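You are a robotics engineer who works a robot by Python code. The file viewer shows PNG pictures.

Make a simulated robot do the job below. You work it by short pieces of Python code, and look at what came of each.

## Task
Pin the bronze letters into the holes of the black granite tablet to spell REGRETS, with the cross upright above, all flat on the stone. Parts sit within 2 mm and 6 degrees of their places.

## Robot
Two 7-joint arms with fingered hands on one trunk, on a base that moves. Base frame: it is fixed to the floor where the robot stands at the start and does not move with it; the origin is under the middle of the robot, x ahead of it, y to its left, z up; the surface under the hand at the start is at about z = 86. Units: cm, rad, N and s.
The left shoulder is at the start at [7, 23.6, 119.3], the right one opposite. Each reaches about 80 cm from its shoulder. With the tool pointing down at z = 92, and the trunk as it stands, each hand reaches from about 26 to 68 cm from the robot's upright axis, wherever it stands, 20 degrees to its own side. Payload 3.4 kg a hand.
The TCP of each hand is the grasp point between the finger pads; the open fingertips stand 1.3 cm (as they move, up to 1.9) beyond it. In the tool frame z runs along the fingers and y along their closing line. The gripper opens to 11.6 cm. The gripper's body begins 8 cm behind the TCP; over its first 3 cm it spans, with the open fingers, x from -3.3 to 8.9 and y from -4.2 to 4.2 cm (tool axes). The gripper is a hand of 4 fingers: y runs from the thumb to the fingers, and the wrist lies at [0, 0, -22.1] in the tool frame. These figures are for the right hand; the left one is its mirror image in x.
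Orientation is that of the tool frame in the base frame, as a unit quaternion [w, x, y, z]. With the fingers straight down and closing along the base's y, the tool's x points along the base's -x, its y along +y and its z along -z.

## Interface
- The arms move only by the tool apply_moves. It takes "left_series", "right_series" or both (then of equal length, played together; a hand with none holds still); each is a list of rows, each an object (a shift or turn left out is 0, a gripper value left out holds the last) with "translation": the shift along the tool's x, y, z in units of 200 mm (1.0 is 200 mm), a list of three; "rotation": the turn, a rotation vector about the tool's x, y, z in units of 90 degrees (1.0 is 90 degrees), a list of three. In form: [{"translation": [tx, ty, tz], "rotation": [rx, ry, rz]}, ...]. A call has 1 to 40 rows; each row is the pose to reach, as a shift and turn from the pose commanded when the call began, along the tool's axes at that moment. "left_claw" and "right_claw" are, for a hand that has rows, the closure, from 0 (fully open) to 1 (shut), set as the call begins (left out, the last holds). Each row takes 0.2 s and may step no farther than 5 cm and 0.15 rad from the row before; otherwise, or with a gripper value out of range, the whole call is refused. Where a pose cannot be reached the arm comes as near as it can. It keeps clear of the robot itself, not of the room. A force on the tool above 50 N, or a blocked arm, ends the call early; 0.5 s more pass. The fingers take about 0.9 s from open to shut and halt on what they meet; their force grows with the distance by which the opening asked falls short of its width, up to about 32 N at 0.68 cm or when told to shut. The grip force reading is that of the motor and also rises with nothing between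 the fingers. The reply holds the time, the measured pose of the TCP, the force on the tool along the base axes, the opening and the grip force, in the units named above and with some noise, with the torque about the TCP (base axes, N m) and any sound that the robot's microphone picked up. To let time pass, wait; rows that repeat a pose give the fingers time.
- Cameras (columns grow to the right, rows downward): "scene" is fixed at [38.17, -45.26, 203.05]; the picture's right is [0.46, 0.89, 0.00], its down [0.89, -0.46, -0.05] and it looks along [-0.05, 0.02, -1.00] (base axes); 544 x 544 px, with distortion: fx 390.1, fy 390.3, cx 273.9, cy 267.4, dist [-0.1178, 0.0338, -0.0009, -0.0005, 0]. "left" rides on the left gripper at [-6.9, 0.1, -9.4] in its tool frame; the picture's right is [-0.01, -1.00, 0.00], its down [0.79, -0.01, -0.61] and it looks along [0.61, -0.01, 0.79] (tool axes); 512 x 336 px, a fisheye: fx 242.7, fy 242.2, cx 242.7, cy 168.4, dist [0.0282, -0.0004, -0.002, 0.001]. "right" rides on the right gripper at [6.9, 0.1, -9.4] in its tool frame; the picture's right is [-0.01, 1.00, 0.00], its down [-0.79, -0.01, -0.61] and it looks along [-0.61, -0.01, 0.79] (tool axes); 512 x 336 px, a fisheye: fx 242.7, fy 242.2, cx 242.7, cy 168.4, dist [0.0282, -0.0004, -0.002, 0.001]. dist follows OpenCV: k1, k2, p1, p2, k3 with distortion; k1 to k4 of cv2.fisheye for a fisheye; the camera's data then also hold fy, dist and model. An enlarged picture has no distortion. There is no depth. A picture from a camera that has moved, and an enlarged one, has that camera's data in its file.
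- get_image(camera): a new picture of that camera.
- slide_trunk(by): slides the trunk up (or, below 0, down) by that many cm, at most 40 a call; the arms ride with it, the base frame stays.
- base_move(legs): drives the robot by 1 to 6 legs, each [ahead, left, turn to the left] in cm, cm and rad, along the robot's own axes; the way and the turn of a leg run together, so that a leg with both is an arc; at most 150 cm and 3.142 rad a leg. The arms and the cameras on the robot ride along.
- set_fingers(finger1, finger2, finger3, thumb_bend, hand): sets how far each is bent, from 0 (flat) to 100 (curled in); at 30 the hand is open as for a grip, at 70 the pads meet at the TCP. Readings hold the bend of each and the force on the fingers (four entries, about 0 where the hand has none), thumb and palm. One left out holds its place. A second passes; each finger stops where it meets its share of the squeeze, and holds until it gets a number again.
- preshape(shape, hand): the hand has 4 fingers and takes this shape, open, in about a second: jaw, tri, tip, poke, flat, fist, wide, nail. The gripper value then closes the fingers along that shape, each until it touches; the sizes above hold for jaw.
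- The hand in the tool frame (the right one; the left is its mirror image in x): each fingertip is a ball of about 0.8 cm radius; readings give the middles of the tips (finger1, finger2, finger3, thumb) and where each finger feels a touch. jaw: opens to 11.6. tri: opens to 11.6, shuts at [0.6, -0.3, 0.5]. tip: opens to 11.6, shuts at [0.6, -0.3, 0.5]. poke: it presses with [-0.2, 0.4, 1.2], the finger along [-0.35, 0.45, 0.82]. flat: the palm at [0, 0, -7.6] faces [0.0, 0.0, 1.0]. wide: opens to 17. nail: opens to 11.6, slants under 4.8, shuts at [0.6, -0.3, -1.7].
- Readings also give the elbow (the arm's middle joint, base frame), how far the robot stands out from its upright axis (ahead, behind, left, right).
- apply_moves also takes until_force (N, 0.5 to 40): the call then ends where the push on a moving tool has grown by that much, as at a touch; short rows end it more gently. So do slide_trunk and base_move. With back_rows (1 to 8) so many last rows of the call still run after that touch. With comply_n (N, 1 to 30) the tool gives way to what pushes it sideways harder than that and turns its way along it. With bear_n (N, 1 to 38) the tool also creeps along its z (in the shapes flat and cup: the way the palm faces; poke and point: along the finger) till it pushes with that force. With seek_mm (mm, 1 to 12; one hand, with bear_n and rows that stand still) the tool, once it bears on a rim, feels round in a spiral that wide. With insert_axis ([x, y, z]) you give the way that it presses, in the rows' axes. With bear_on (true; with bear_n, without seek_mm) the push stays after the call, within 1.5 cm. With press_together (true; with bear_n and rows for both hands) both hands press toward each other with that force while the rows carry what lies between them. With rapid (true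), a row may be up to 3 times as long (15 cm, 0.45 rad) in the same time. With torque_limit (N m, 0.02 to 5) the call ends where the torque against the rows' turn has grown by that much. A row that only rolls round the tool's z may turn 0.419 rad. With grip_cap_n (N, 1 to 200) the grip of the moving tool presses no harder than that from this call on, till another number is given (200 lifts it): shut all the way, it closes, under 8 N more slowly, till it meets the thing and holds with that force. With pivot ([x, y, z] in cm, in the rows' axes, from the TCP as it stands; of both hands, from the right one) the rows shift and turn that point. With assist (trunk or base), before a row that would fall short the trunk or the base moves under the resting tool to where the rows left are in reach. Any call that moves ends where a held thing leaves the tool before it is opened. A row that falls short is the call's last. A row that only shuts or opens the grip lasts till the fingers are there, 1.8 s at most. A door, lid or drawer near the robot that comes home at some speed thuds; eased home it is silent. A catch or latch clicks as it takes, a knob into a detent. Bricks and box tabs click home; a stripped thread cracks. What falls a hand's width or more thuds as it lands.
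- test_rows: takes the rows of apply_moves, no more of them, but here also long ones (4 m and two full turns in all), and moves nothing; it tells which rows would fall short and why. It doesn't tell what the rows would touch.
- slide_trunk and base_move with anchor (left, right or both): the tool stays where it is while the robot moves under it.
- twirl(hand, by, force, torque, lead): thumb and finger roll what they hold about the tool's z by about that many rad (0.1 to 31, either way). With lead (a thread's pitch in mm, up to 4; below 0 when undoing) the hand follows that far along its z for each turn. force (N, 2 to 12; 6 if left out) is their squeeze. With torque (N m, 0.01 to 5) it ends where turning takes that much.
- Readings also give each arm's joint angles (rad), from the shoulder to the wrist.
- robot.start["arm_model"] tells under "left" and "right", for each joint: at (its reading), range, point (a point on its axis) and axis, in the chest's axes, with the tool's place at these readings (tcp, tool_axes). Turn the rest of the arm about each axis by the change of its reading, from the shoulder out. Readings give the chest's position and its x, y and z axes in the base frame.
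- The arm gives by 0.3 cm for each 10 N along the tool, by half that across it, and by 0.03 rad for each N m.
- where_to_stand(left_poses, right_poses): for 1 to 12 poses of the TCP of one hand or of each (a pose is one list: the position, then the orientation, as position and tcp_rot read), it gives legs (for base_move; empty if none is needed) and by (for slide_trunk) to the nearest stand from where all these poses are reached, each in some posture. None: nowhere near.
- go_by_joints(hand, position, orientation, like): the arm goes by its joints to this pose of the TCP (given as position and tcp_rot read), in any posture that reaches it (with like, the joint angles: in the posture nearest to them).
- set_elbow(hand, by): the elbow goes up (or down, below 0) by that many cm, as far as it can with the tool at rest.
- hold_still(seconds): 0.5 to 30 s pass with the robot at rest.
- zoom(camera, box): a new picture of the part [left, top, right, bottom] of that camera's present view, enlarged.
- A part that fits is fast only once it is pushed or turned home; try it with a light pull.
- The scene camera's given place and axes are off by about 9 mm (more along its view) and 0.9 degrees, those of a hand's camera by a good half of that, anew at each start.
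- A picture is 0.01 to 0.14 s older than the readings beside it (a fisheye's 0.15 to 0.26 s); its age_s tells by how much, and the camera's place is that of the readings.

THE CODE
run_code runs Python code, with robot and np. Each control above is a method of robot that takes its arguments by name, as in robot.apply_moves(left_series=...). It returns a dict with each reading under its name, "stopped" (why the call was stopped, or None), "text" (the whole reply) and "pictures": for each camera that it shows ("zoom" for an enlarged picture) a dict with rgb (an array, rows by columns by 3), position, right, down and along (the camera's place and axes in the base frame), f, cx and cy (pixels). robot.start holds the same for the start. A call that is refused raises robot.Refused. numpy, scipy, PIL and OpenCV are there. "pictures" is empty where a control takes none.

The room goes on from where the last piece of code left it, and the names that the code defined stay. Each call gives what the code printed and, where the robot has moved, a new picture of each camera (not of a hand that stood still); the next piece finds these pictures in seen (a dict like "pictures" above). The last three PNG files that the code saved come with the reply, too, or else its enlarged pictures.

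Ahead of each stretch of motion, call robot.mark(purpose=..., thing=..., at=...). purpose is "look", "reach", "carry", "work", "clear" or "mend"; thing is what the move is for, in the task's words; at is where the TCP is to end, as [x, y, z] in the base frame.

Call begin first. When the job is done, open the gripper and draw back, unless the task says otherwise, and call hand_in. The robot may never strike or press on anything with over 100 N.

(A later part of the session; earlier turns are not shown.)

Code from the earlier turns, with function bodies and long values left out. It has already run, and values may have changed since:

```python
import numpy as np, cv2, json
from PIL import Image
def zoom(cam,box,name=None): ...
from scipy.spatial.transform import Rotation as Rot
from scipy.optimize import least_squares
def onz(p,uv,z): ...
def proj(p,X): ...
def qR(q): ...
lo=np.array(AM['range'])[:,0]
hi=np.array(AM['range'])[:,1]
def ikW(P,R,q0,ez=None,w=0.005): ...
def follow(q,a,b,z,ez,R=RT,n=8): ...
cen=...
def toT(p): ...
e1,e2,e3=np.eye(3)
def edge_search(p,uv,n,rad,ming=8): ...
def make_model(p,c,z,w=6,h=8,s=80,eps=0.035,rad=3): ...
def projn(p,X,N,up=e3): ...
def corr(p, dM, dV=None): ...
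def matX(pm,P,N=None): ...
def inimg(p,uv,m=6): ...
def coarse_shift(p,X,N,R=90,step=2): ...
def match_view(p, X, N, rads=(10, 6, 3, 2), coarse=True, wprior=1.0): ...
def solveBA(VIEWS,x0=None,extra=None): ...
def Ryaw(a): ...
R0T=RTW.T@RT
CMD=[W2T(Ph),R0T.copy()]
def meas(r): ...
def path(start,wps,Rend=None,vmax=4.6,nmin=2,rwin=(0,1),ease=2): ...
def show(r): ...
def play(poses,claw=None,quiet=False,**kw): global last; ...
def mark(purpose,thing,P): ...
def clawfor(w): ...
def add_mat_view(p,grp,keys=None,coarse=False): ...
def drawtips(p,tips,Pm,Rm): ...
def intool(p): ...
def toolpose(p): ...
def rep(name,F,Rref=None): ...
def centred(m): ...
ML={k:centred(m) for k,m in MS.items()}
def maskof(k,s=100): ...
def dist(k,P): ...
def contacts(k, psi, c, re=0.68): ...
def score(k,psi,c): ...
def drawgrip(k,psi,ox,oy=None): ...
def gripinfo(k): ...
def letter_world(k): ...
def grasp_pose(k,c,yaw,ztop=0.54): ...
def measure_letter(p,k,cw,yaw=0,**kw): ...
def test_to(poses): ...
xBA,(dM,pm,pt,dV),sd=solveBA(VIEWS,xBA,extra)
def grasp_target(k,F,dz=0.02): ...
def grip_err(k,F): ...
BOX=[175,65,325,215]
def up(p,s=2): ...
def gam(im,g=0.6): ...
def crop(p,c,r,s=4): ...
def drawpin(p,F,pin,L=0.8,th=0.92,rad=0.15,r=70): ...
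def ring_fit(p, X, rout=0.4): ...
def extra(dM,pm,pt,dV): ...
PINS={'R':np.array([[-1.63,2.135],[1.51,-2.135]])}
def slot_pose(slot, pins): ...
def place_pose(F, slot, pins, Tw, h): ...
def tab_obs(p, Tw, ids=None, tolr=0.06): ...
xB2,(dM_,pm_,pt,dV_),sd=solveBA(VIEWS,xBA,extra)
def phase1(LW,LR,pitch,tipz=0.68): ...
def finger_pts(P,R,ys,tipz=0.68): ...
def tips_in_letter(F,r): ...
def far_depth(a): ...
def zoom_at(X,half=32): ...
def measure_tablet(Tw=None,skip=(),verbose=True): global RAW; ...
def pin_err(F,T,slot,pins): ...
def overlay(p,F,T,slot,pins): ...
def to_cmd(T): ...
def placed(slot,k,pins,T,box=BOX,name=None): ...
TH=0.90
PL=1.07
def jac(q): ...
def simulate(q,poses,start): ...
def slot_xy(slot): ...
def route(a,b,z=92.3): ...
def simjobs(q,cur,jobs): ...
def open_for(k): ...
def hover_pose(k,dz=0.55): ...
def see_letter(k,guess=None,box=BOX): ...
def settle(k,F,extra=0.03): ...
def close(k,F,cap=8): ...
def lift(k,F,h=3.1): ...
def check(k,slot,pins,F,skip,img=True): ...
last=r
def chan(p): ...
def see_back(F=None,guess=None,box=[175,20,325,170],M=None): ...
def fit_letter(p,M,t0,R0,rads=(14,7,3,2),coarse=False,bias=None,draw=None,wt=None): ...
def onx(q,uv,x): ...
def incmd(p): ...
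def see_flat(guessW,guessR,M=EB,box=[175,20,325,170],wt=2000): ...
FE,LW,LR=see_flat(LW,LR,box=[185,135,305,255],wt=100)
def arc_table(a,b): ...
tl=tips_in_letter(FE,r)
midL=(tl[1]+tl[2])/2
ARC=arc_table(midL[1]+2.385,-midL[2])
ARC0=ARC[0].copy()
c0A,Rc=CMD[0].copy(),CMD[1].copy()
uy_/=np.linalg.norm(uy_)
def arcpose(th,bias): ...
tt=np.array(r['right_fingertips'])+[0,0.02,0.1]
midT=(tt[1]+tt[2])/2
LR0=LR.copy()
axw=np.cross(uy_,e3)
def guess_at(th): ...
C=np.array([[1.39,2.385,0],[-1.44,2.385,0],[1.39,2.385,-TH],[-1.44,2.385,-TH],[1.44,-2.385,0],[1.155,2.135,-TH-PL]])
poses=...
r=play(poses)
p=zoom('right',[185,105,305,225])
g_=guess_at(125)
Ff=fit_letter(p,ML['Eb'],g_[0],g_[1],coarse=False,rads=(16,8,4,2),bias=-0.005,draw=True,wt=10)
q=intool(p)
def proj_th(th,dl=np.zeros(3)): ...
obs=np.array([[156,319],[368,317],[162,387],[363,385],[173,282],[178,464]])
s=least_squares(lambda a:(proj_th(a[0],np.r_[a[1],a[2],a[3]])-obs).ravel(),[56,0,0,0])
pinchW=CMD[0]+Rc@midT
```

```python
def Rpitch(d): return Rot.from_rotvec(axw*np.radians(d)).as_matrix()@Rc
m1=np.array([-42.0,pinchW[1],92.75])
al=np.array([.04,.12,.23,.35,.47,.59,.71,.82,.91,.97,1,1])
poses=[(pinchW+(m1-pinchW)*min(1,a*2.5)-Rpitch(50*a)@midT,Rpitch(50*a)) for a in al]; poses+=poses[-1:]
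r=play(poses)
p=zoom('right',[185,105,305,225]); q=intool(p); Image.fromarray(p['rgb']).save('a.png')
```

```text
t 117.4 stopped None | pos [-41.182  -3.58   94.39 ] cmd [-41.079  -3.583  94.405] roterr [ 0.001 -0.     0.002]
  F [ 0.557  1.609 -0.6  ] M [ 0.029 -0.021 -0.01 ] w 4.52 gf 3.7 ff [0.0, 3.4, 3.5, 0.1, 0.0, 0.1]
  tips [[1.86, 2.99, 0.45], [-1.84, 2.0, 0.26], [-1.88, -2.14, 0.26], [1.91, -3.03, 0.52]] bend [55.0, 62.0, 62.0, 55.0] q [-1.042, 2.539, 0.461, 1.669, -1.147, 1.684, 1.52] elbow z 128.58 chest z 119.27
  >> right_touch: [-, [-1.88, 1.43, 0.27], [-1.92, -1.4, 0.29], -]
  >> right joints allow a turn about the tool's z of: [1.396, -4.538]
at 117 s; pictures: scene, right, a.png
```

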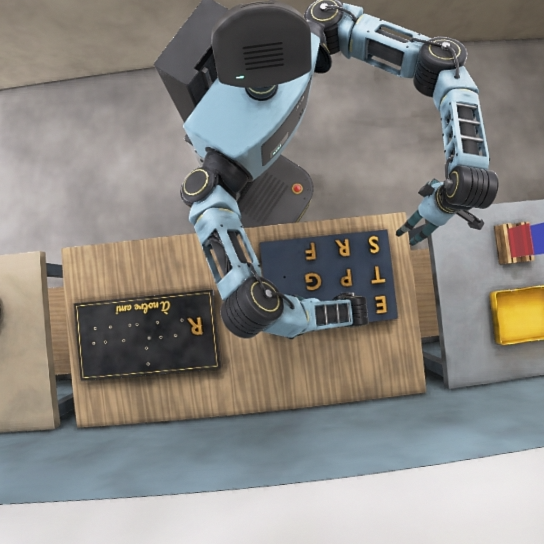

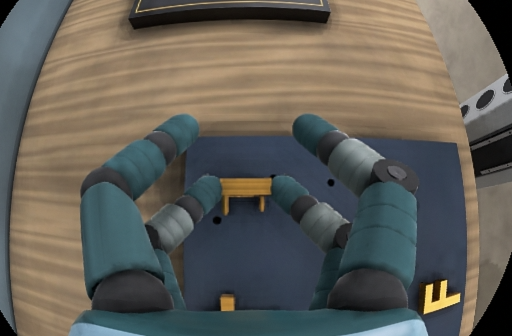

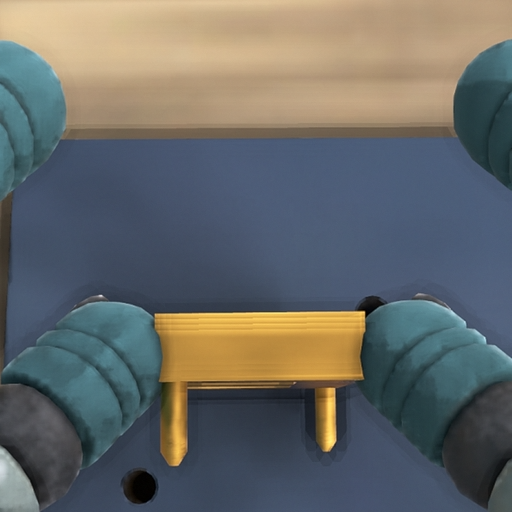

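```python
FEAT=np.array([[1.39,2.385,0],[-1.44,2.385,0],[1.39,2.385,-TH],[-1.44,2.385,-TH],[1.155,2.135,-TH-PL],[-1.18,-2.135,-TH-PL]])
def proj_f(a):
    R=Rot.from_rotvec([a[4],0,a[5]]).as_matrix()@Rc.T@Rot.from_rotvec(axw*np.radians(a[0])).as_matrix()@LR0; t=midT-R@(midL+a[1:4])
    return proj(q,FEAT@R.T+t),R,t
obs=np.array([[155,313],[365,311],[160,382],[364,380],[174,466],[327,452]])
s=least_squares(lambda a:(proj_f(a)[0]-obs).ravel(),[42,0,0,0,0,0]); print(s.x,np.abs(s.fun).max(),'pinch in letter',midL+s.x[1:4])
_,Rl,tl_=proj_f(s.x); W=CMD[0]+CMD[1]@tl_; RW=CMD[1]@Rl
print('y-axis',RW[:,1]); print([ (W+RW@v).round(2).tolist() for v in ([1.44,-2.385,0],[-1.44,-2.385,0],[1.44,-2.385,-TH],[-1.18,-2.135,-TH-PL])])
qc=incmd(p); print('mat holes',onz(qc,[(139,486)],87.88),'expected',matX(pm,(ML['Ra']['c']+[*cen['Ra'],0]-[-56,-11,0])[None])[0]+[-1.63,2.135,0])
```

```text
[42.756  0.008  0.304 -0.07  -0.003  0.007] 4.210813729975598 pinch in letter [ 0.028  2.281 -0.66 ]
y-axis [-0.065 -0.004  0.998]
[[-41.06, -2.07, 88.14], [-41.02, -4.95, 88.13], [-41.96, -2.09, 88.08], [-43.0, -4.72, 88.25]]
mat holes [[-43.588  -1.355  87.88 ]] expected [-43.765  -1.366  88.675]
at 117 s; pictures: none, as the robot has not moved
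```

```python
m0=CMD[0]+CMD[1]@midT; y_=m0[1]
al=np.array([.03,.1,.2,.31,.42,.53,.64,.75,.86,.95,1,1,1,1,1,1])
px=[-41.9,-41.5,-40.9,-40.2,-39.4,-38.6,-37.8,-37.0,-36.2,-35.5,-35.1,-35.0,-35.0,-35.0,-35.0,-35.0]
pz_=[92.85,93.0,93.1,93.1,93.1,93.1,93.1,93.1,93.1,92.95,92.5,91.7,91.05,90.8,90.8,90.8]
poses=[(np.array([x,y_,z])-Rpitch(50*(1-a))@midT,Rpitch(50*(1-a))) for a,x,z in zip(al,px,pz_)]; test_to(poses)
r=play(poses)
p=zoom('right',[185,105,305,225]); q=intool(p); Image.fromarray(p['rgb']).save('a.png')
```

```text
every row is in reach
t 120.8 stopped None | pos [-33.169  -3.45   91.21 ] cmd [-33.14   -3.563  91.16 ] roterr [-0.003 -0.005 -0.001]
  F [ 0.253 -0.653  0.7  ] M [-0.02   0.024  0.04 ] w 4.53 gf 2.9 ff [0.1, 2.7, 3.3, 0.1, 0.0, 0.0]
  tips [[1.86, 2.99, 0.45], [-1.86, 1.92, 0.4], [-1.89, -1.91, 0.3], [1.91, -3.03, 0.52]] bend [55.0, 63.0, 63.0, 55.0] q [0.328, 2.058, -0.799, 2.231, -1.426, 0.97, 1.222] elbow z 130.18 chest z 119.23
  >> right_touch: [-, [-1.77, 1.2, 0.25], [-1.82, -1.54, 0.29], -]
  >> right joints allow a turn about the tool's z of: [2.094, -4.189]
at 121 s; pictures: scene, right, a.png
```

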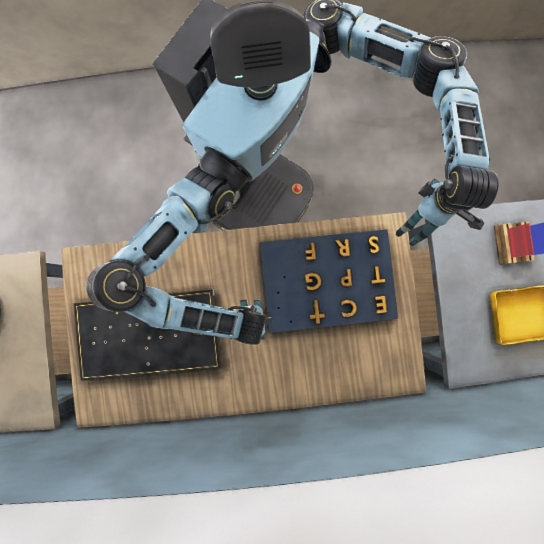

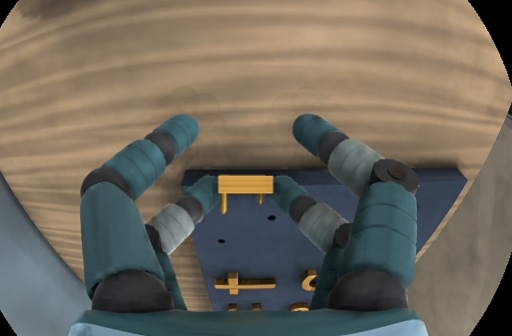

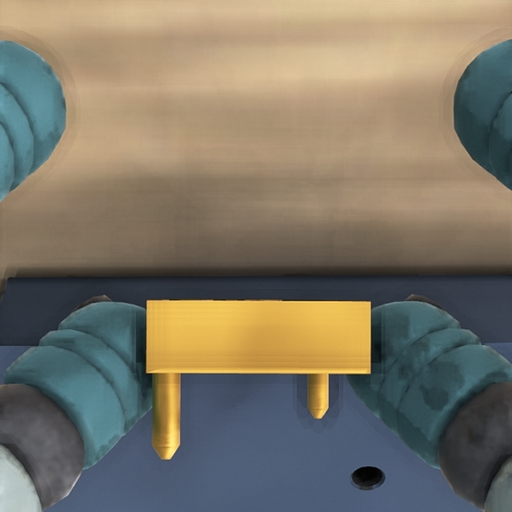

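```python
FEAT=np.array([[1.36,2.385,-.02],[-1.41,2.385,-.02],[1.36,2.385,-TH+.02],[-1.41,2.385,-TH+.02],[1.155,2.135,-TH-PL],[-1.18,-2.135,-TH-PL]])
def fit_feat(p,obs,th0,idx=None):
    global q
    q=intool(p); idx=list(range(len(obs))) if idx is None else idx
    s=least_squares(lambda a:(proj_f(a)[0][idx]-obs).ravel(),[th0,0,0,0,0,0]); _,Rl,tl_=proj_f(s.x)
    print('rel angle',s.x[0].round(1),'res',np.abs(s.fun).max().round(1),'pinch in letter',midL+s.x[1:4],s.x[4:]); return dict(t=tl_,R=Rl)
Ff=fit_feat(p,np.array([[147,300],[371,302],[147,373],[371,373],[165,460],[318,419]]),48)
W=CMD[0]+CMD[1]@Ff['t']; RW=CMD[1]@Ff['R']; print('y-axis',RW[:,1]); print([ (W+RW@v).round(2).tolist() for v in ([1.44,-2.385,0],[-1.44,-2.385,0],[1.44,-2.385,-TH],[-1.18,-2.135,-TH-PL],[0,0,0],[0,2.385,0])])
print(tips_in_letter(Ff,r))
pl=zoom('left',[385,130,465,210]); ps_=zoom('scene',[235,290,295,350])
Image.fromarray(np.hstack([pl['rgb'],ps_['rgb'][:512]])).save('a.png')
```

```text
rel angle 49.7 res 2.2 pinch in letter [-0.037  1.137 -0.843] [0.014 0.042]
y-axis [ 0.633 -0.024  0.774]
[[-36.55, -1.96, 87.56], [-36.61, -4.84, 87.52], [-37.24, -1.95, 88.13], [-37.97, -4.57, 88.97], [-35.07, -3.45, 89.39], [-33.56, -3.51, 91.23]]
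[[-3.024  3.418  2.177]
 [-2.029  1.075 -0.74 ]
 [ 1.801  1.044 -0.853]
 [ 2.994  3.254  2.218]]
at 121 s; pictures: a.png
```

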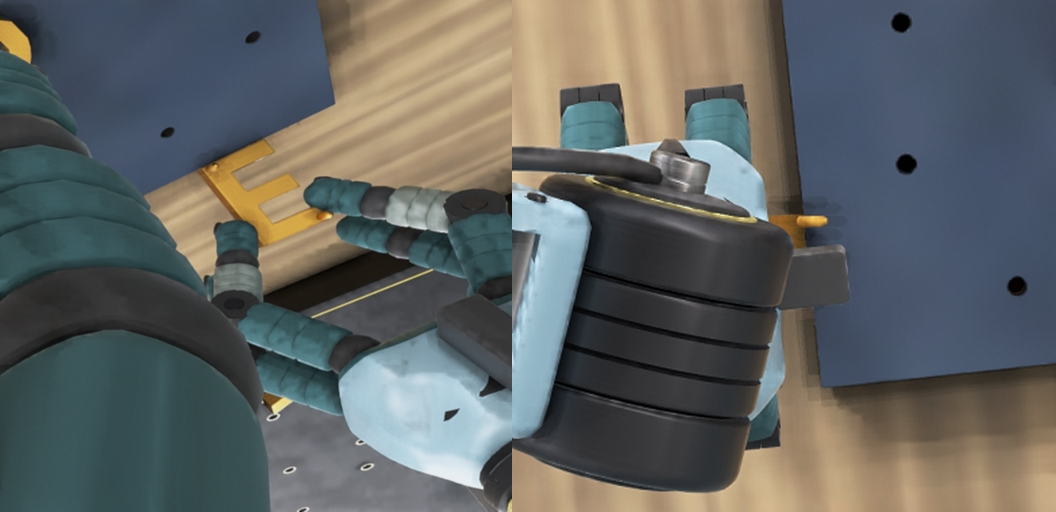

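```python
tt=np.array(r['right_fingertips'])+[0,0.02,0.1]; midT=(tt[1]+tt[2])/2; midL=np.array([-0.11,1.08,-0.82])
m0=CMD[0]+CMD[1]@midT; y_=m0[1]
al=np.array([0,.04,.12,.24,.38,.53,.68,.82,.93,1,1,1,1])
px=m0[0]+np.array([0.1,0.4,0.9,1.5,2.1,2.7,3.2,3.6,3.9,4.0,4.0,4.0,4.0])
pz_=[m0[2]+0.2,91.4,91.5,91.5,91.4,91.2,90.9,90.6,90.3,90.1,90.0,90.0,90.0]
PITCH=39.5
poses=[(np.array([x,y_,z])-Rpitch(PITCH*a)@midT,Rpitch(PITCH*a)) for a,x,z in zip(al,px,pz_)]; test_to(poses)
mark('mend','bronze letter E',poses[-1][0])
r=play(poses)
p=zoom('right',[185,105,305,225]); pl=zoom('left',[385,130,465,210]); Image.fromarray(np.hstack([p['rgb'],pl['rgb']])).save('a.png')
```

```text
every row is in reach
t 123.5 stopped None | pos [-29.896  -3.514  91.6  ] cmd [-29.854  -3.578  91.54 ] roterr [ 0.001 -0.004 -0.004]
  F [-0.662  0.602 -1.2  ] M [ 0.017 -0.015  0.01 ] w 4.53 gf 2.6 ff [0.0, 2.6, 3.2, 0.0, 0.0, 0.0]
  tips [[1.86, 2.99, 0.45], [-1.86, 1.92, 0.4], [-1.89, -1.91, 0.3], [1.91, -3.03, 0.52]] bend [55.0, 63.0, 63.0, 55.0] q [0.962, 1.445, -1.278, 2.044, -1.854, 2.016, 1.491] elbow z 116.3 chest z 119.49
  >> right_touch: [-, [-1.73, 1.36, 0.17], [-1.75, -1.51, 0.06], -]
  >> right joints allow a turn about the tool's z of: [1.396, -4.363]
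at 124 s; pictures: scene, right, a.png
```

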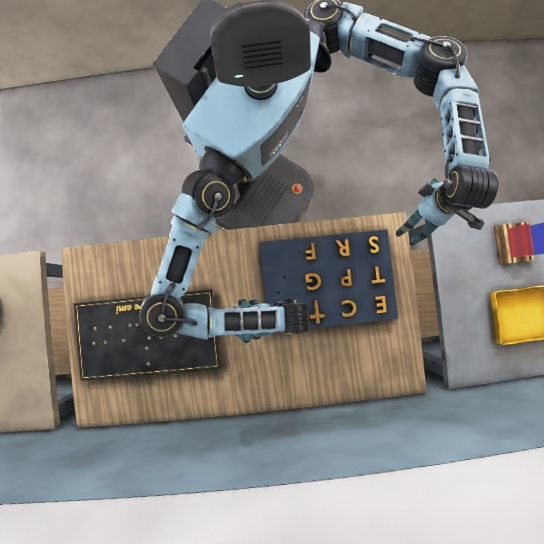

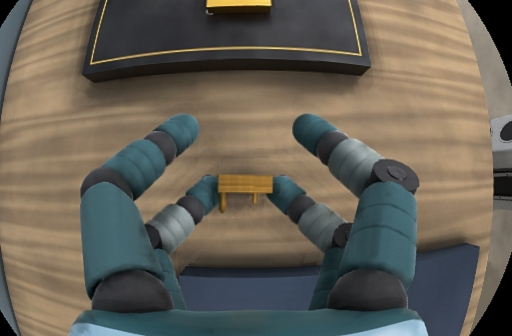

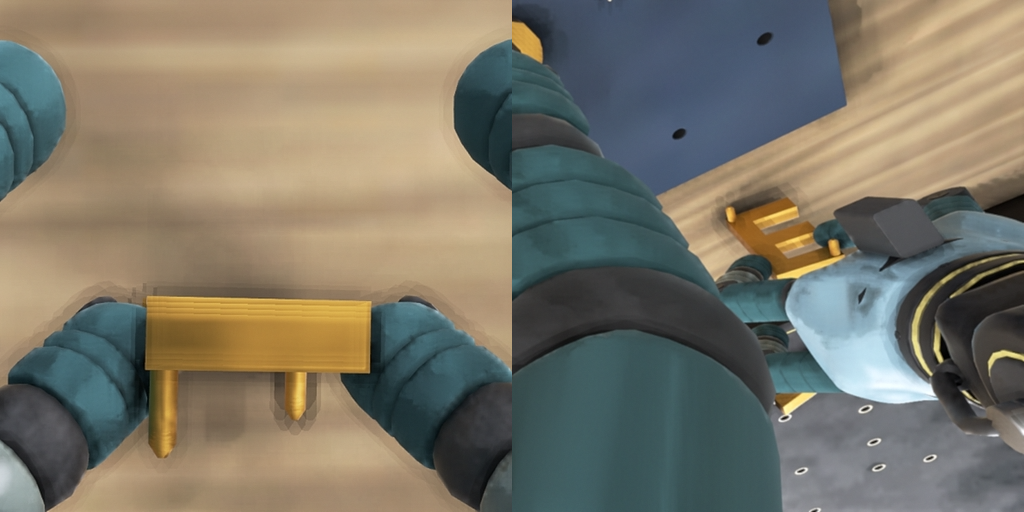

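```python
print(midL, axw, Rc, R0T, BOX)
p=zoom('right',[185,105,305,225])
p2=zoom('left',[385,130,465,210])
```

```text
[-0.11  1.08 -0.82] [ 0.022 -1.     0.   ] [[ 1. -0.  0.]
 [ 0. -1.  0.]
 [ 0.  0. -1.]] [[ 1. -0.  0.]
 [ 0. -1.  0.]
 [ 0.  0. -1.]] [175, 65, 325, 215]
at 124 s; pictures: 370_zoom.png, 371_zoom.png
```

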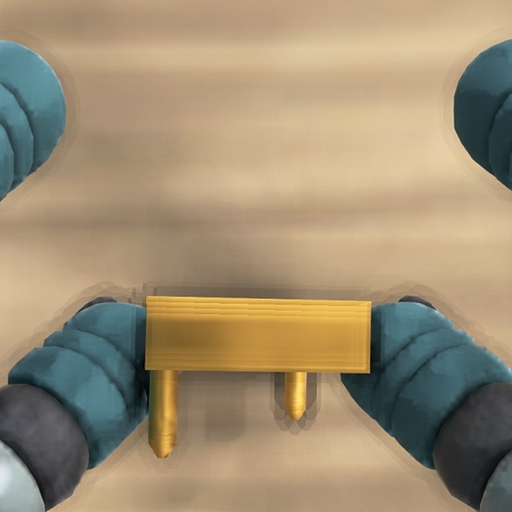

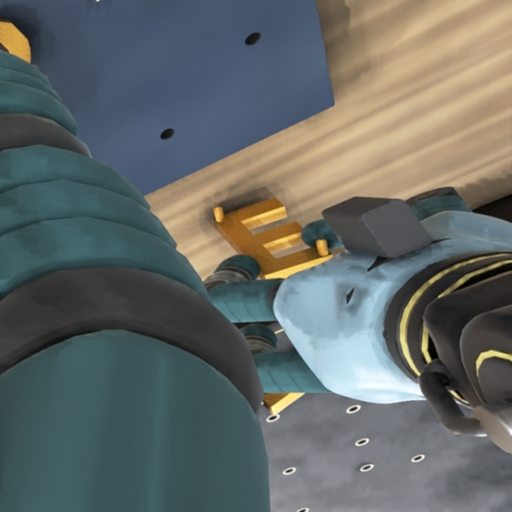

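```python
print(FEAT, LR0)
obs=np.array([(146,296),(371,302),(146,370),(370,373),(163,458),(296,421)],float)
Fh=fit_feat(p,obs,50)
Pt,Rt=toolpose(p); print(Pt,Rt)
Wt=Pt+Rt@Fh['t']; WR=Rt@Fh['R']; print(Wt,WR)
print(ML['Eb']['P'].min(0),ML['Eb']['P'].max(0))
cor=np.array([[x,y,z] for x in (-1.43,1.43) for y in (-2.39,2.39) for z in (0,-TH)])
print(cor@WR.T+Wt)
print(tips_in_letter(Fh,last), last['right_fingertips'])
sc=robot.get_image(camera='scene')['pictures']['scene']
Image.fromarray(sc['rgb']).save('a.png')
```

```text
[[ 1.36   2.385 -0.02 ]
 [-1.41   2.385 -0.02 ]
 [ 1.36   2.385 -0.88 ]
 [-1.41   2.385 -0.88 ]
 [ 1.155  2.135 -1.97 ]
 [-1.18  -2.135 -1.97 ]] [[-0.022  1.     0.017]
 [ 1.     0.022  0.   ]
 [ 0.     0.017 -1.   ]]
rel angle 49.1 res 2.4 pinch in letter [-0.221  1.014 -0.807] [0.064 0.102]
[-29.93   -3.366  91.496] [[ 0.769  0.003  0.64 ]
 [-0.008 -1.     0.014]
 [ 0.64  -0.016 -0.768]]
[-30.273  -3.048  88.967] [[ 0.018  0.     1.   ]
 [ 0.993 -0.116 -0.018]
 [ 0.116  0.993 -0.003]]
[-1.441 -2.386  0.   ] [1.441 2.386 0.   ]
[[-30.3    -4.19   86.427]
 [-31.2    -4.174  86.429]
 [-30.298  -4.746  91.174]
 [-31.198  -4.73   91.176]
 [-30.249  -1.349  86.759]
 [-31.148  -1.333  86.762]
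 [-30.246  -1.906  91.507]
 [-31.146  -1.89   91.509]]
[[-2.895  3.615  2.185]
 [-2.127  1.178 -0.723]
 [ 1.686  0.85  -0.891]
 [ 3.093  2.988  2.141]] [[1.86, 2.99, 0.45], [-1.86, 1.92, 0.4], [-1.89, -1.91, 0.3], [1.91, -3.03, 0.52]]
at 124 s; pictures: a.png
```

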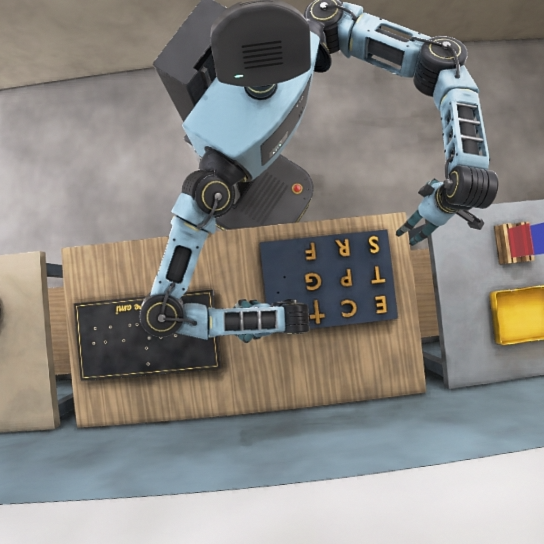

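```python
c0,R_=CMD[0].copy(),CMD[1].copy()
ds=[(0,0,-0.25),(0,0.02,-0.52),(0,0.18,-0.72),(0,0.34,-0.88),(0,0.34,-0.88),(0,0.34,-0.88)]
poses=[(c0+np.array(d),R_) for d in ds]
test_to(poses)
mark('mend','letter E',poses[-1][0])
r=play(poses,until_force=4)
p=zoom('right',[185,105,305,225])
p2=zoom('left',[385,130,465,210])
print(toolpose(p))
```

```text
every row is in reach
t 124.9 stopped None | pos [-29.949  -3.266  90.77 ] cmd [-29.854  -3.238  90.66 ] roterr [ 0.    -0.002 -0.006]
  F [0.689 0.159 1.1  ] M [-0.009 -0.004 -0.01 ] w 4.53 gf 4.1 ff [0.1, 2.7, 4.4, 0.1, 0.0, 0.0]
  tips [[1.86, 2.99, 0.45], [-1.93, 1.75, 0.25], [-1.89, -1.91, 0.3], [1.91, -3.03, 0.52]] bend [55.0, 64.0, 63.0, 55.0] q [0.948, 1.435, -1.285, 2.021, -1.869, 1.997, 1.482] elbow z 116.13 chest z 119.5
  >> right_touch: [-, [-1.83, 1.21, 0.27], [-1.82, -1.57, 0.17], -]
  >> right joints allow a turn about the tool's z of: [1.396, -4.363]
(array([-29.875,  -3.246,  90.653]), array([[ 0.771,  0.001,  0.637],
       [-0.008, -1.   ,  0.012],
       [ 0.637, -0.015, -0.771]]))
at 125 s; pictures: scene, right, 375_zoom.png, 376_zoom.png
```

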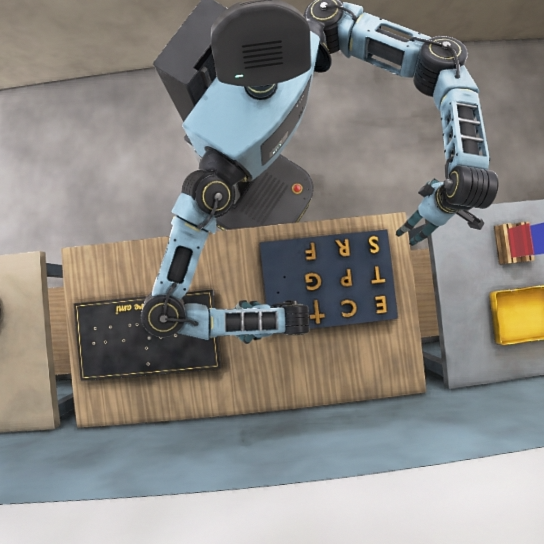

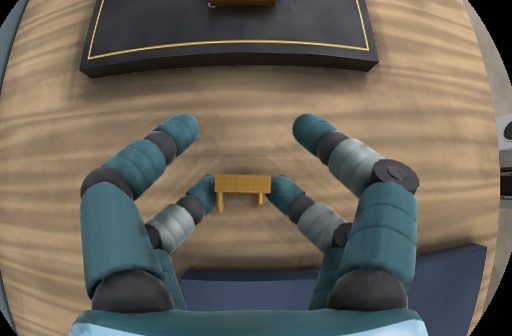

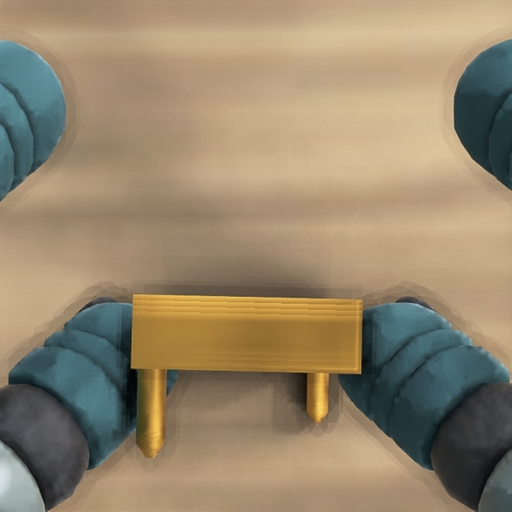

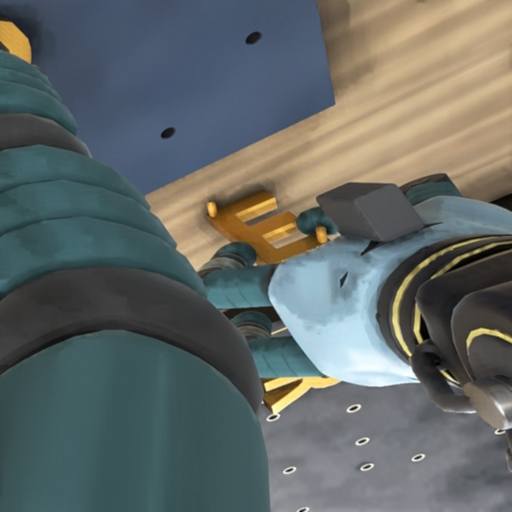

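```python
obs=np.array([(132.5,294.5),(361.5,300),(132.5,368),(361,373),(151,458),(318,422)],float)
Fh=fit_feat(p,obs,50)
Pt,Rt=toolpose(p)
Wt=Pt+Rt@Fh['t']; WR=Rt@Fh['R']; print(Wt,WR)
print(cor@WR.T+Wt)
print(tips_in_letter(Fh,last))
# side check with the left camera
ql=toT(p2); im=p2['rgb'].copy()
for zf in (0,-TH):
    P_=ML['Eb']['P'].copy(); P_[:,2]=zf
    for u in proj(ql,P_@WR.T+Wt): cv2.circle(im,(int(round(u[0])),int(round(u[1]))),1,(255,0,0) if zf==0 else (0,255,0),-1)
Image.fromarray(cv2.resize(im[150:330,170:350],None,fx=4,fy=4,interpolation=cv2.INTER_CUBIC)).save('a.png')
```

```text
rel angle 49.2 res 2.4 pinch in letter [-0.224  0.818 -0.823] [-0.022  0.031]
[-30.21   -3.039  88.289] [[ 0.02   0.005  1.   ]
 [ 1.    -0.004 -0.02 ]
 [ 0.004  1.    -0.005]]
[[-30.251  -4.459  85.894]
 [-31.151  -4.442  85.899]
 [-30.226  -4.479  90.674]
 [-31.126  -4.461  90.678]
 [-30.195  -1.6    85.905]
 [-31.095  -1.582  85.91 ]
 [-30.169  -1.619  90.685]
 [-31.069  -1.601  90.69 ]]
[[-3.171  3.104  2.17 ]
 [-1.971  0.841 -0.893]
 [ 1.689  0.868 -0.907]
 [ 2.849  3.147  2.126]]
at 125 s; pictures: a.png
```

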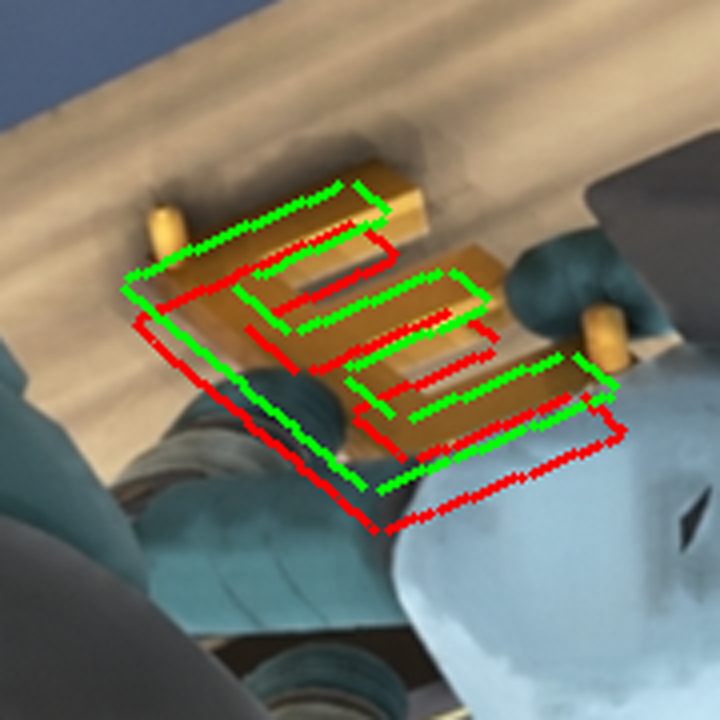

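```python
SW,SR=Wt.copy(),WR.copy()
m0=CMD[0]+CMD[1]@midT
mid_open=np.array([-1.89,0.0,0.47])
m0=CMD[0]+CMD[1]@mid_open
m1=SW+SR@np.array([0,1.92,-0.42])
print(m0,m1)
n=13; i=np.arange(n); w=np.minimum(1,np.minimum(i+1,n-i)/3.); s=np.cumsum(w)/w.sum()
poses=[(CMD[0].copy(),CMD[1].copy())]*3
for a in s:
    R_=Rpitch(39.5+(-35-39.5)*a); m=m0+(m1-m0)*np.array([a,min(1,3*a),a])
    poses.append((m-R_@mid_open,R_))
poses+= [poses[-1]]*2
test_to(poses)
print(simulate(last['right_joint angles'],poses,CMD)[[3,8,12,-1]], lo,hi)
print(poses[-1][0], [ (P+R@np.array([8.9,0,-8])).round(1) for P,R in poses[-4:]])
tl_,Rl=slot_pose('R1',PINS['R']); print(pt[:3]+tl_)
```

```text
[-31.014  -3.223  89.095] [-30.62   -3.039  90.211]
every row is in reach
[[  0.949   1.462  -1.278   2.035  -1.859   1.957   1.465 116.757]
 [  0.986   1.941  -1.352   2.211  -1.647   1.275   1.194 123.923]
 [  1.148   2.198  -1.651   2.159  -1.254   0.833   0.636 124.79 ]
 [  1.333   2.263  -1.859   2.067  -0.985   0.802   0.271 122.185]] [-1.152 -0.401 -2.566  0.035 -2.862 -2.007 -3.002] [2.967 2.566 2.566 2.513 2.862 2.007 3.002]
[-28.802  -3.04   89.513] [array([-17. ,  -3. ,  91.5]), array([-16.9,  -3. ,  91. ]), array([-16.9,  -3. ,  91. ]), array([-16.9,  -3. ,  91. ])]
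[-15.898  -2.915  88.697]
at 125 s; pictures: scene
```

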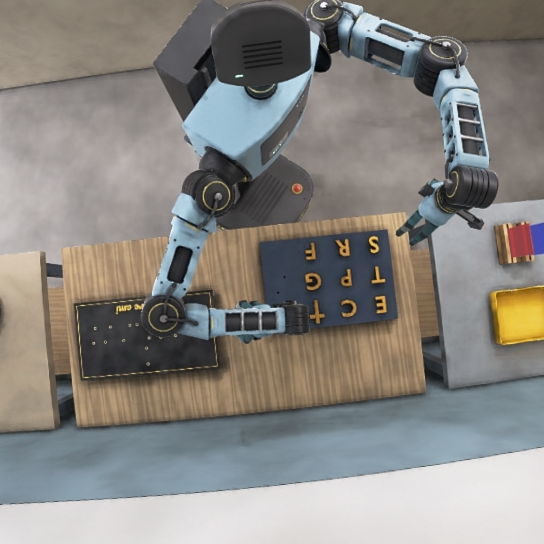

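```python
mark('mend','letter E',poses[-1][0])
r=play(poses,claw=clawfor(4.7),until_force=None) if False else play(poses,claw=clawfor(4.7))
p=zoom('right',[175,100,325,250])
Pt,Rt=toolpose(p)
Fh=fit_letter(p,ML['Eb'],Rt.T@(SW-Pt),Rt.T@SR,coarse=True,draw=True,wt=200)
Image.fromarray(Fh['im']).save('a.png')
print(Fh['n'],Fh['rms'],Fh['good']); print(Pt+Rt@Fh['t'],Rt@Fh['R']); print(tips_in_letter(Fh,r))
```

```text
t 129.3 stopped None | pos [-28.913  -2.951  89.49 ] cmd [-28.802  -3.04   89.513] roterr [ 0.001 -0.004  0.001]
  F [-0.767 -0.511 -0.4  ] M [ 0.029 -0.021  0.01 ] w 4.71 gf 0.1 ff [0.1, 0.0, 0.0, 0.1, 0.0, 0.0]
  tips [[1.91, 3.08, 0.39], [-1.87, 3.05, 0.55], [-1.93, -3.21, 0.4], [1.94, -3.25, 0.56]] bend [54.0, 54.0, 54.0, 54.0] q [1.335, 2.271, -1.855, 2.072, -0.99, 0.808, 0.274] elbow z 122.25 chest z 119.18
  >> right joints allow a turn about the tool's z of: [4.363, -3.491]
numpy/_core/fromnumeric.py:3860: RuntimeWarning: Mean of empty slice.
  return _methods._mean(a, axis=axis, dtype=dtype,
numpy/_core/_methods.py:144: RuntimeWarning: invalid value encountered in scalar divide
  ret = ret.dtype.type(ret / rcount)
code73:21: RuntimeWarning: Mean of empty slice.
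  out=dict(t=t,R=R,b=b,n=int(ok.sum()),rms=np.median(np.abs(res))*1.48,good=float((np.abs(res)<1).mean()),q=q,E=E[ok],ok=ok,res=res,p=p)
0 nan nan
[-30.73   -2.563  88.638] [[ 0.02   0.006  1.   ]
 [ 1.     0.004 -0.02 ]
 [-0.004  1.    -0.005]]
[[-3.512 -0.616  3.313]
 [-3.54   1.393  0.107]
 [ 2.72   1.502 -0.002]
 [ 2.814 -0.822  3.095]]
at 129 s; pictures: scene, right, a.png
```

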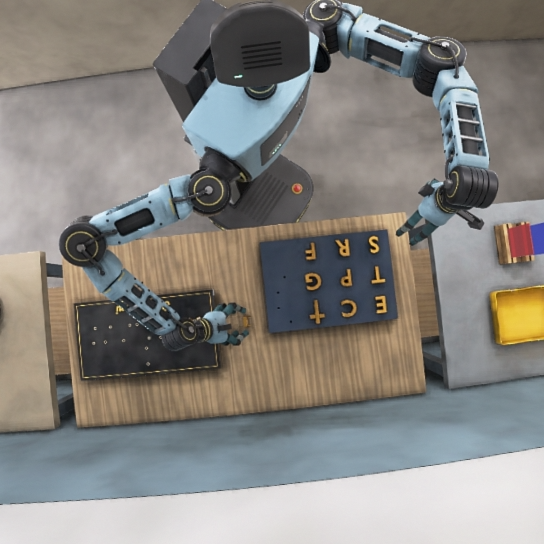

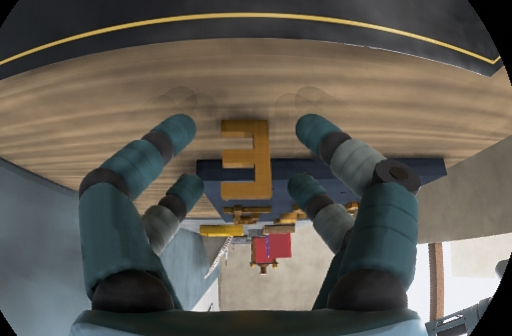

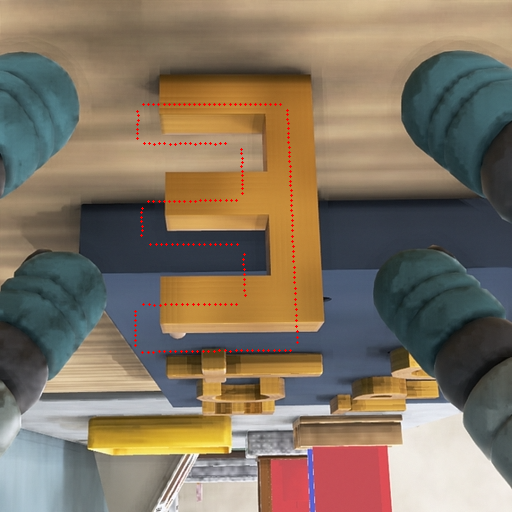

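```python
q=intool(p); t0=Rt.T@(SW-Pt); R0=Rt.T@SR
im=p['rgb'].copy()
for u in proj(q,ML['Eb']['P']@R0.T+t0): cv2.circle(im,(int(round(u[0])),int(round(u[1]))),1,(255,0,0),-1)
Image.fromarray(im).save('a.png')
C4=np.array([[-1.42,-2.385,0],[1.42,-2.385,0],[-1.42,2.385,0],[1.37,2.385,0]])
o4=np.array([(312,76),(160,75),(323,317),(161,320)],float)
s=least_squares(lambda a:(proj(q,C4@R0.T+t0+a)-o4).ravel(),np.zeros(3)); print(s.x,s.fun, Pt+Rt@(t0+s.x))
Fh=dict(t=t0+s.x,R=R0); print(tips_in_letter(Fh,r))
```

```text
[-0.174 -0.018  0.316] [-3.329 -1.924  1.007  0.381  0.615  0.777  1.462  0.607] [-30.534  -3.025  88.129]
[[-3.057 -0.081  3.105]
 [-3.068  1.928 -0.101]
 [ 3.193  1.985 -0.21 ]
 [ 3.267 -0.34   2.887]]
at 129 s; pictures: a.png
```

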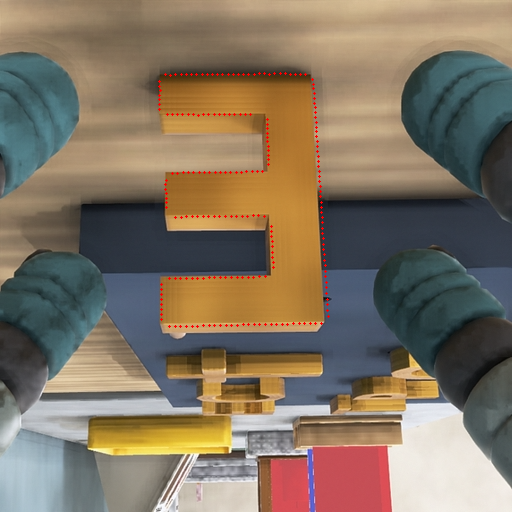

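```python
pz=zoom('right',[205,115,290,200])
qz=intool(pz)
im=cv2.resize(gam(pz['rgb'],0.8),None,fx=2,fy=2,interpolation=cv2.INTER_CUBIC)
for u in proj(qz,ML['Eb']['P'][::2]@R0.T+t0): cv2.circle(im,(int(round(u[0]*2+.5)),int(round(u[1]*2+.5))),1,(255,0,0),-1)
for u in proj(qz,ML['Eb']['P'][::2]@R0.T+t0+s.x): cv2.circle(im,(int(round(u[0]*2+.5)),int(round(u[1]*2+.5))),1,(0,255,0),-1)
Image.fromarray(im).save('a.png')
P_=ML['Eb']['P']; print(P_[np.abs(ML['Eb']['N'][:,0])>0.9][:, :2].round(2)[::3].tolist())
```

```text
[[-1.44, 2.25], [-1.44, 1.96], [-1.44, 1.66], [-1.44, 1.37], [-1.43, 1.08], [-1.43, 0.78], [-1.44, 0.49], [-1.44, 0.19], [-1.44, -0.1], [-1.44, -0.39], [-1.43, -0.69], [-1.44, -0.98], [-1.44, -1.27], [-1.44, -1.57], [-1.43, -1.86], [-1.43, -2.16], [1.43, -2.15], [1.44, -1.86], [-0.54, -1.43], [-0.54, -1.16], [-0.54, -0.9], [-0.53, -0.63], [1.32, -0.17], [1.31, 0.09], [-0.54, 0.64], [-0.54, 0.92], [-0.53, 1.2], [1.39, 1.66], [1.39, 1.92], [1.38, 2.18]]
at 129 s; pictures: a.png
```

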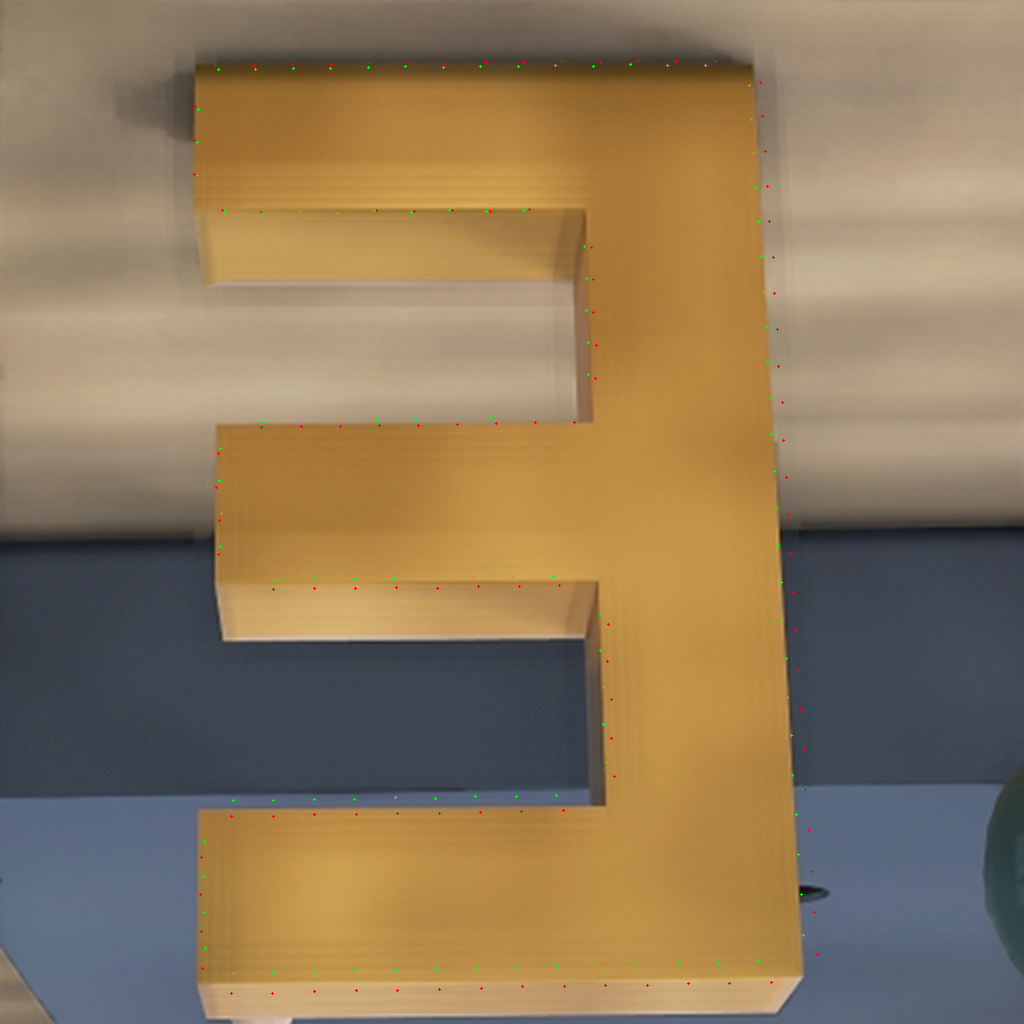

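```python
r=robot.set_fingers(finger2=72,finger3=72,hand='right'); last=r; show(r)
pz=zoom('right',[205,115,290,200])
qz=intool(pz)
im=cv2.resize(gam(pz['rgb'],0.8),None,fx=2,fy=2,interpolation=cv2.INTER_CUBIC)
Fh=dict(t=t0+s.x*0.5,R=R0)
for u in proj(qz,ML['Eb']['P'][::2]@R0.T+Fh['t']): cv2.circle(im,(int(round(u[0]*2+.5)),int(round(u[1]*2+.5))),2,(255,0,0),-1)
Image.fromarray(im).save('a.png'); print(tips_in_letter(Fh,r))
```

```text
t 130.7 stopped None | pos [-28.896  -2.966  89.5  ] cmd [-28.802  -3.04   89.513] roterr [ 0.    -0.004 -0.001]
  F [-0.421 -1.128  0.4  ] M [0.032 0.001 0.   ] w 4.79 gf 3.5 ff [0.0, 3.7, 3.4, 0.0, 0.0, 0.1]
  tips [[1.91, 3.08, 0.39], [-1.86, 1.89, 0.5], [-1.97, -2.08, 0.6], [1.94, -3.25, 0.56]] bend [54.0, 62.0, 61.0, 54.0] q [1.335, 2.271, -1.855, 2.073, -0.991, 0.81, 0.274] elbow z 122.25 chest z 119.18
  >> right_touch: [-, [-1.82, 1.34, 0.57], [-1.92, -1.49, 0.58], -]
[[-3.053 -0.162  2.943]
 [-1.903  1.864 -0.253]
 [ 2.061  1.781 -0.492]
 [ 3.271 -0.42   2.726]]
at 131 s; pictures: scene, a.png
```

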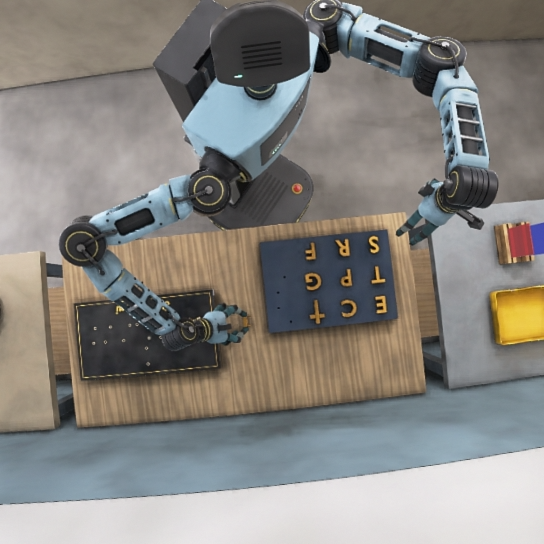

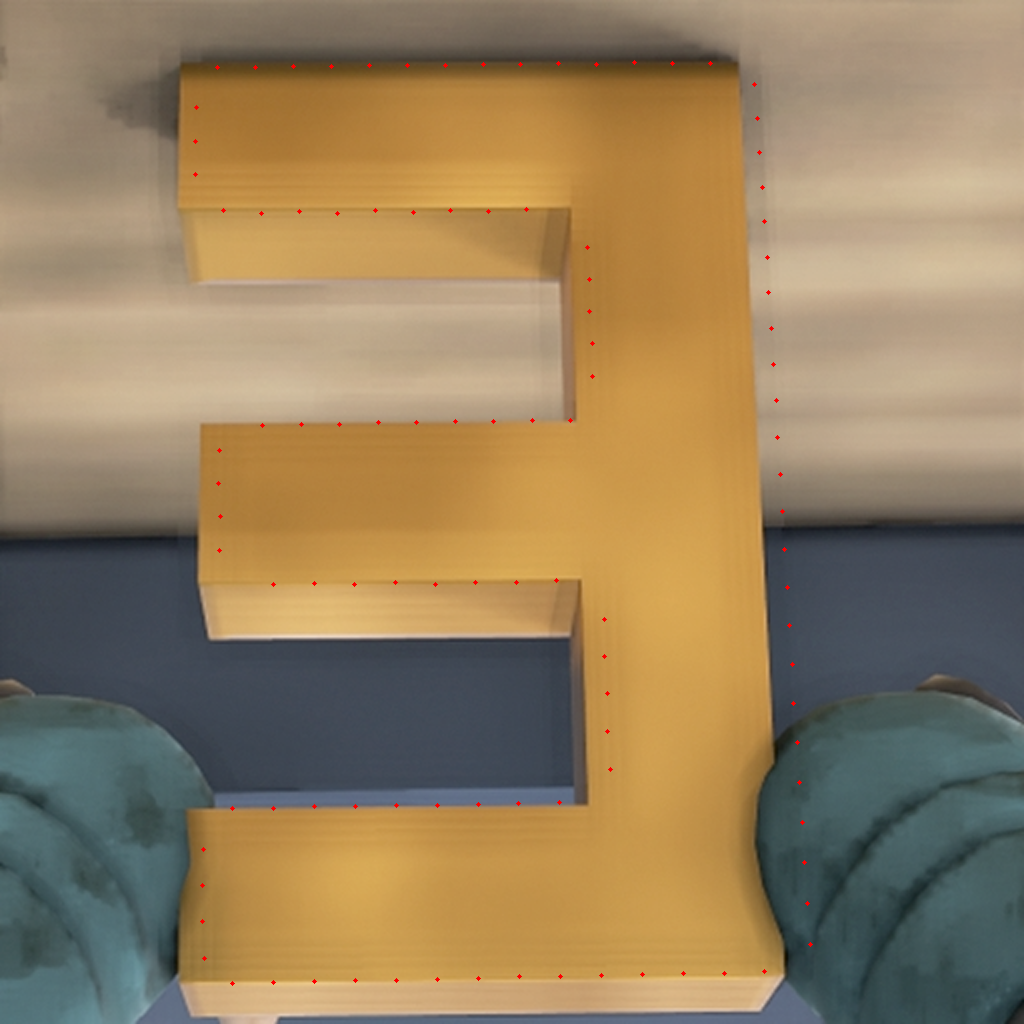

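```python
Fh=dict(t=t0+s.x*0.5+np.array([0,-0.08,0]),R=R0)
tl2=tips_in_letter(Fh,r); midL=(tl2[1]+tl2[2])/2; midT=Fh['t']+Fh['R']@midL; print(midL,midT)
A=arc_table(2.386+midL[1],-midL[2]); print(A[[90,100,110,125,145,165,180]])
m0=CMD[0]+CMD[1]@midT; print('pinch now',m0, 'model z',85.88+A[90,1])
ZT=m0[2]-A[90,1]
# final pinch x
xf=-32.0; ox=xf-A[180,0]
n=10; i=np.arange(n); w=np.minimum(1,np.minimum(i+1,n-i)/3.); ss=np.cumsum(w)/w.sum()
rv=Rot.from_matrix(CMD[1].T@R0T).as_rotvec()
poses=[]
for a in ss:
    th=90+35*a; R_=CMD[1]@Rot.from_rotvec(rv*a).as_matrix()
    x=m0[0]+(ox+A[125,0]-m0[0])*a; z=ZT+np.interp(th,np.arange(181),A[:,1])+np.interp(a,[0,0.05,0.2,0.7,1],[0,0.25,0.5,0.45,0.2])
    poses.append((np.array([x,m0[1],z])-R_@midT,R_))
poses+=[poses[-1]]*2
for P,R_ in poses: print((P+R_@midT).round(2),(P+R_@np.array([8.9,0,-8])).round(1))
test_to(poses)
```

```text
[-0.001  1.824 -0.37 ] [-1.915 -0.075  0.65 ]
[[-0.37   4.21 ]
 [-1.113  4.322]
 [-1.875  4.383]
 [-3.009  4.236]
 [-4.393  3.613]
 [-5.483  2.576]
 [-6.033  1.6  ]]
pinch now [-30.744  -2.966  90.077] model z 90.0897930256144
[-30.67  -2.97  90.3 ] [-16.9  -3.   91.5]
[-30.52  -2.97  90.48] [-16.8  -3.   92.4]
[-30.3   -2.97  90.67] [-16.8  -3.   93.6]
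[-30.08  -2.97  90.7 ] [-16.8  -3.   94.7]
[-29.86  -2.97  90.72] [-16.9  -3.   95.7]
[-29.64  -2.97  90.71] [-17.1  -3.   96.7]
[-29.42  -2.97  90.63] [-17.4  -3.   97.5]
[-29.2   -2.97  90.48] [-17.8  -3.   98.3]
[-29.05  -2.97  90.36] [-18.   -3.   98.7]
[-28.98  -2.97  90.3 ] [-18.2  -3.   99. ]
[-28.98  -2.97  90.3 ] [-18.2  -3.   99. ]
[-28.98  -2.97  90.3 ] [-18.2  -3.   99. ]
every row is in reach
at 131 s; pictures: scene
```

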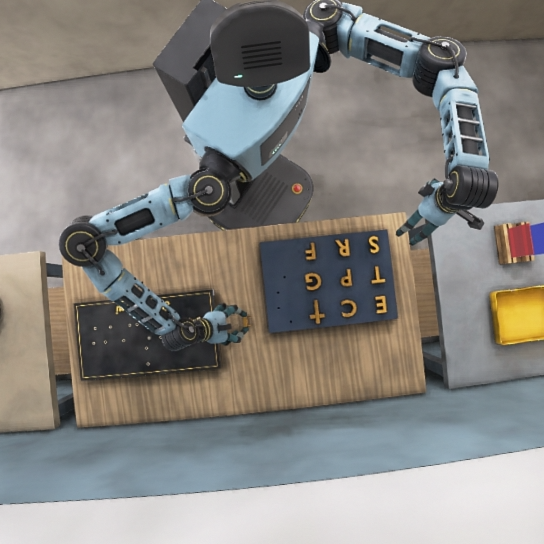

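```python
mark('mend','letter E',poses[-1][0])
r=play(poses)
pz=zoom('right',[205,115,290,200])
qz=intool(pz)
im=cv2.resize(gam(pz['rgb'],0.8),None,fx=2,fy=2,interpolation=cv2.INTER_CUBIC)
for u in proj(qz,ML['Eb']['P'][::2]@Fh['R'].T+Fh['t']): cv2.circle(im,(int(round(u[0]*2+.5)),int(round(u[1]*2+.5))),2,(255,0,0),-1)
Image.fromarray(im).save('a.png'); print(tips_in_letter(Fh,r)); print(toolpose(pz))
```

```text
t 133.2 stopped None | pos [-27.084  -2.994  90.94 ] cmd [-27.062  -3.041  90.953] roterr [-0.001 -0.002 -0.006]
  F [ 0.496 -0.451 -0.7  ] M [0.019 0.007 0.01 ] w 4.79 gf 3.5 ff [0.0, 3.7, 3.7, 0.0, 0.1, 0.0]
  tips [[1.91, 3.08, 0.39], [-1.86, 1.89, 0.5], [-1.97, -2.08, 0.6], [1.94, -3.25, 0.56]] bend [54.0, 62.0, 61.0, 54.0] q [0.974, 2.094, -1.381, 2.229, -1.545, 1.129, 1.038] elbow z 125.99 chest z 119.33
  >> right_touch: [-, [-1.79, 1.31, 0.58], [-1.92, -1.49, 0.64], -]
  >> right joints allow a turn about the tool's z of: [1.92, -4.014]
[[-3.133 -0.16   2.945]
 [-1.983  1.866 -0.251]
 [ 1.981  1.782 -0.49 ]
 [ 3.191 -0.419  2.728]]
(array([-26.973,  -3.069,  90.823]), array([[ 1.   , -0.005,  0.004],
       [-0.005, -1.   ,  0.   ],
       [ 0.004, -0.   , -1.   ]]))
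at 133 s; pictures: scene, right, a.png
```

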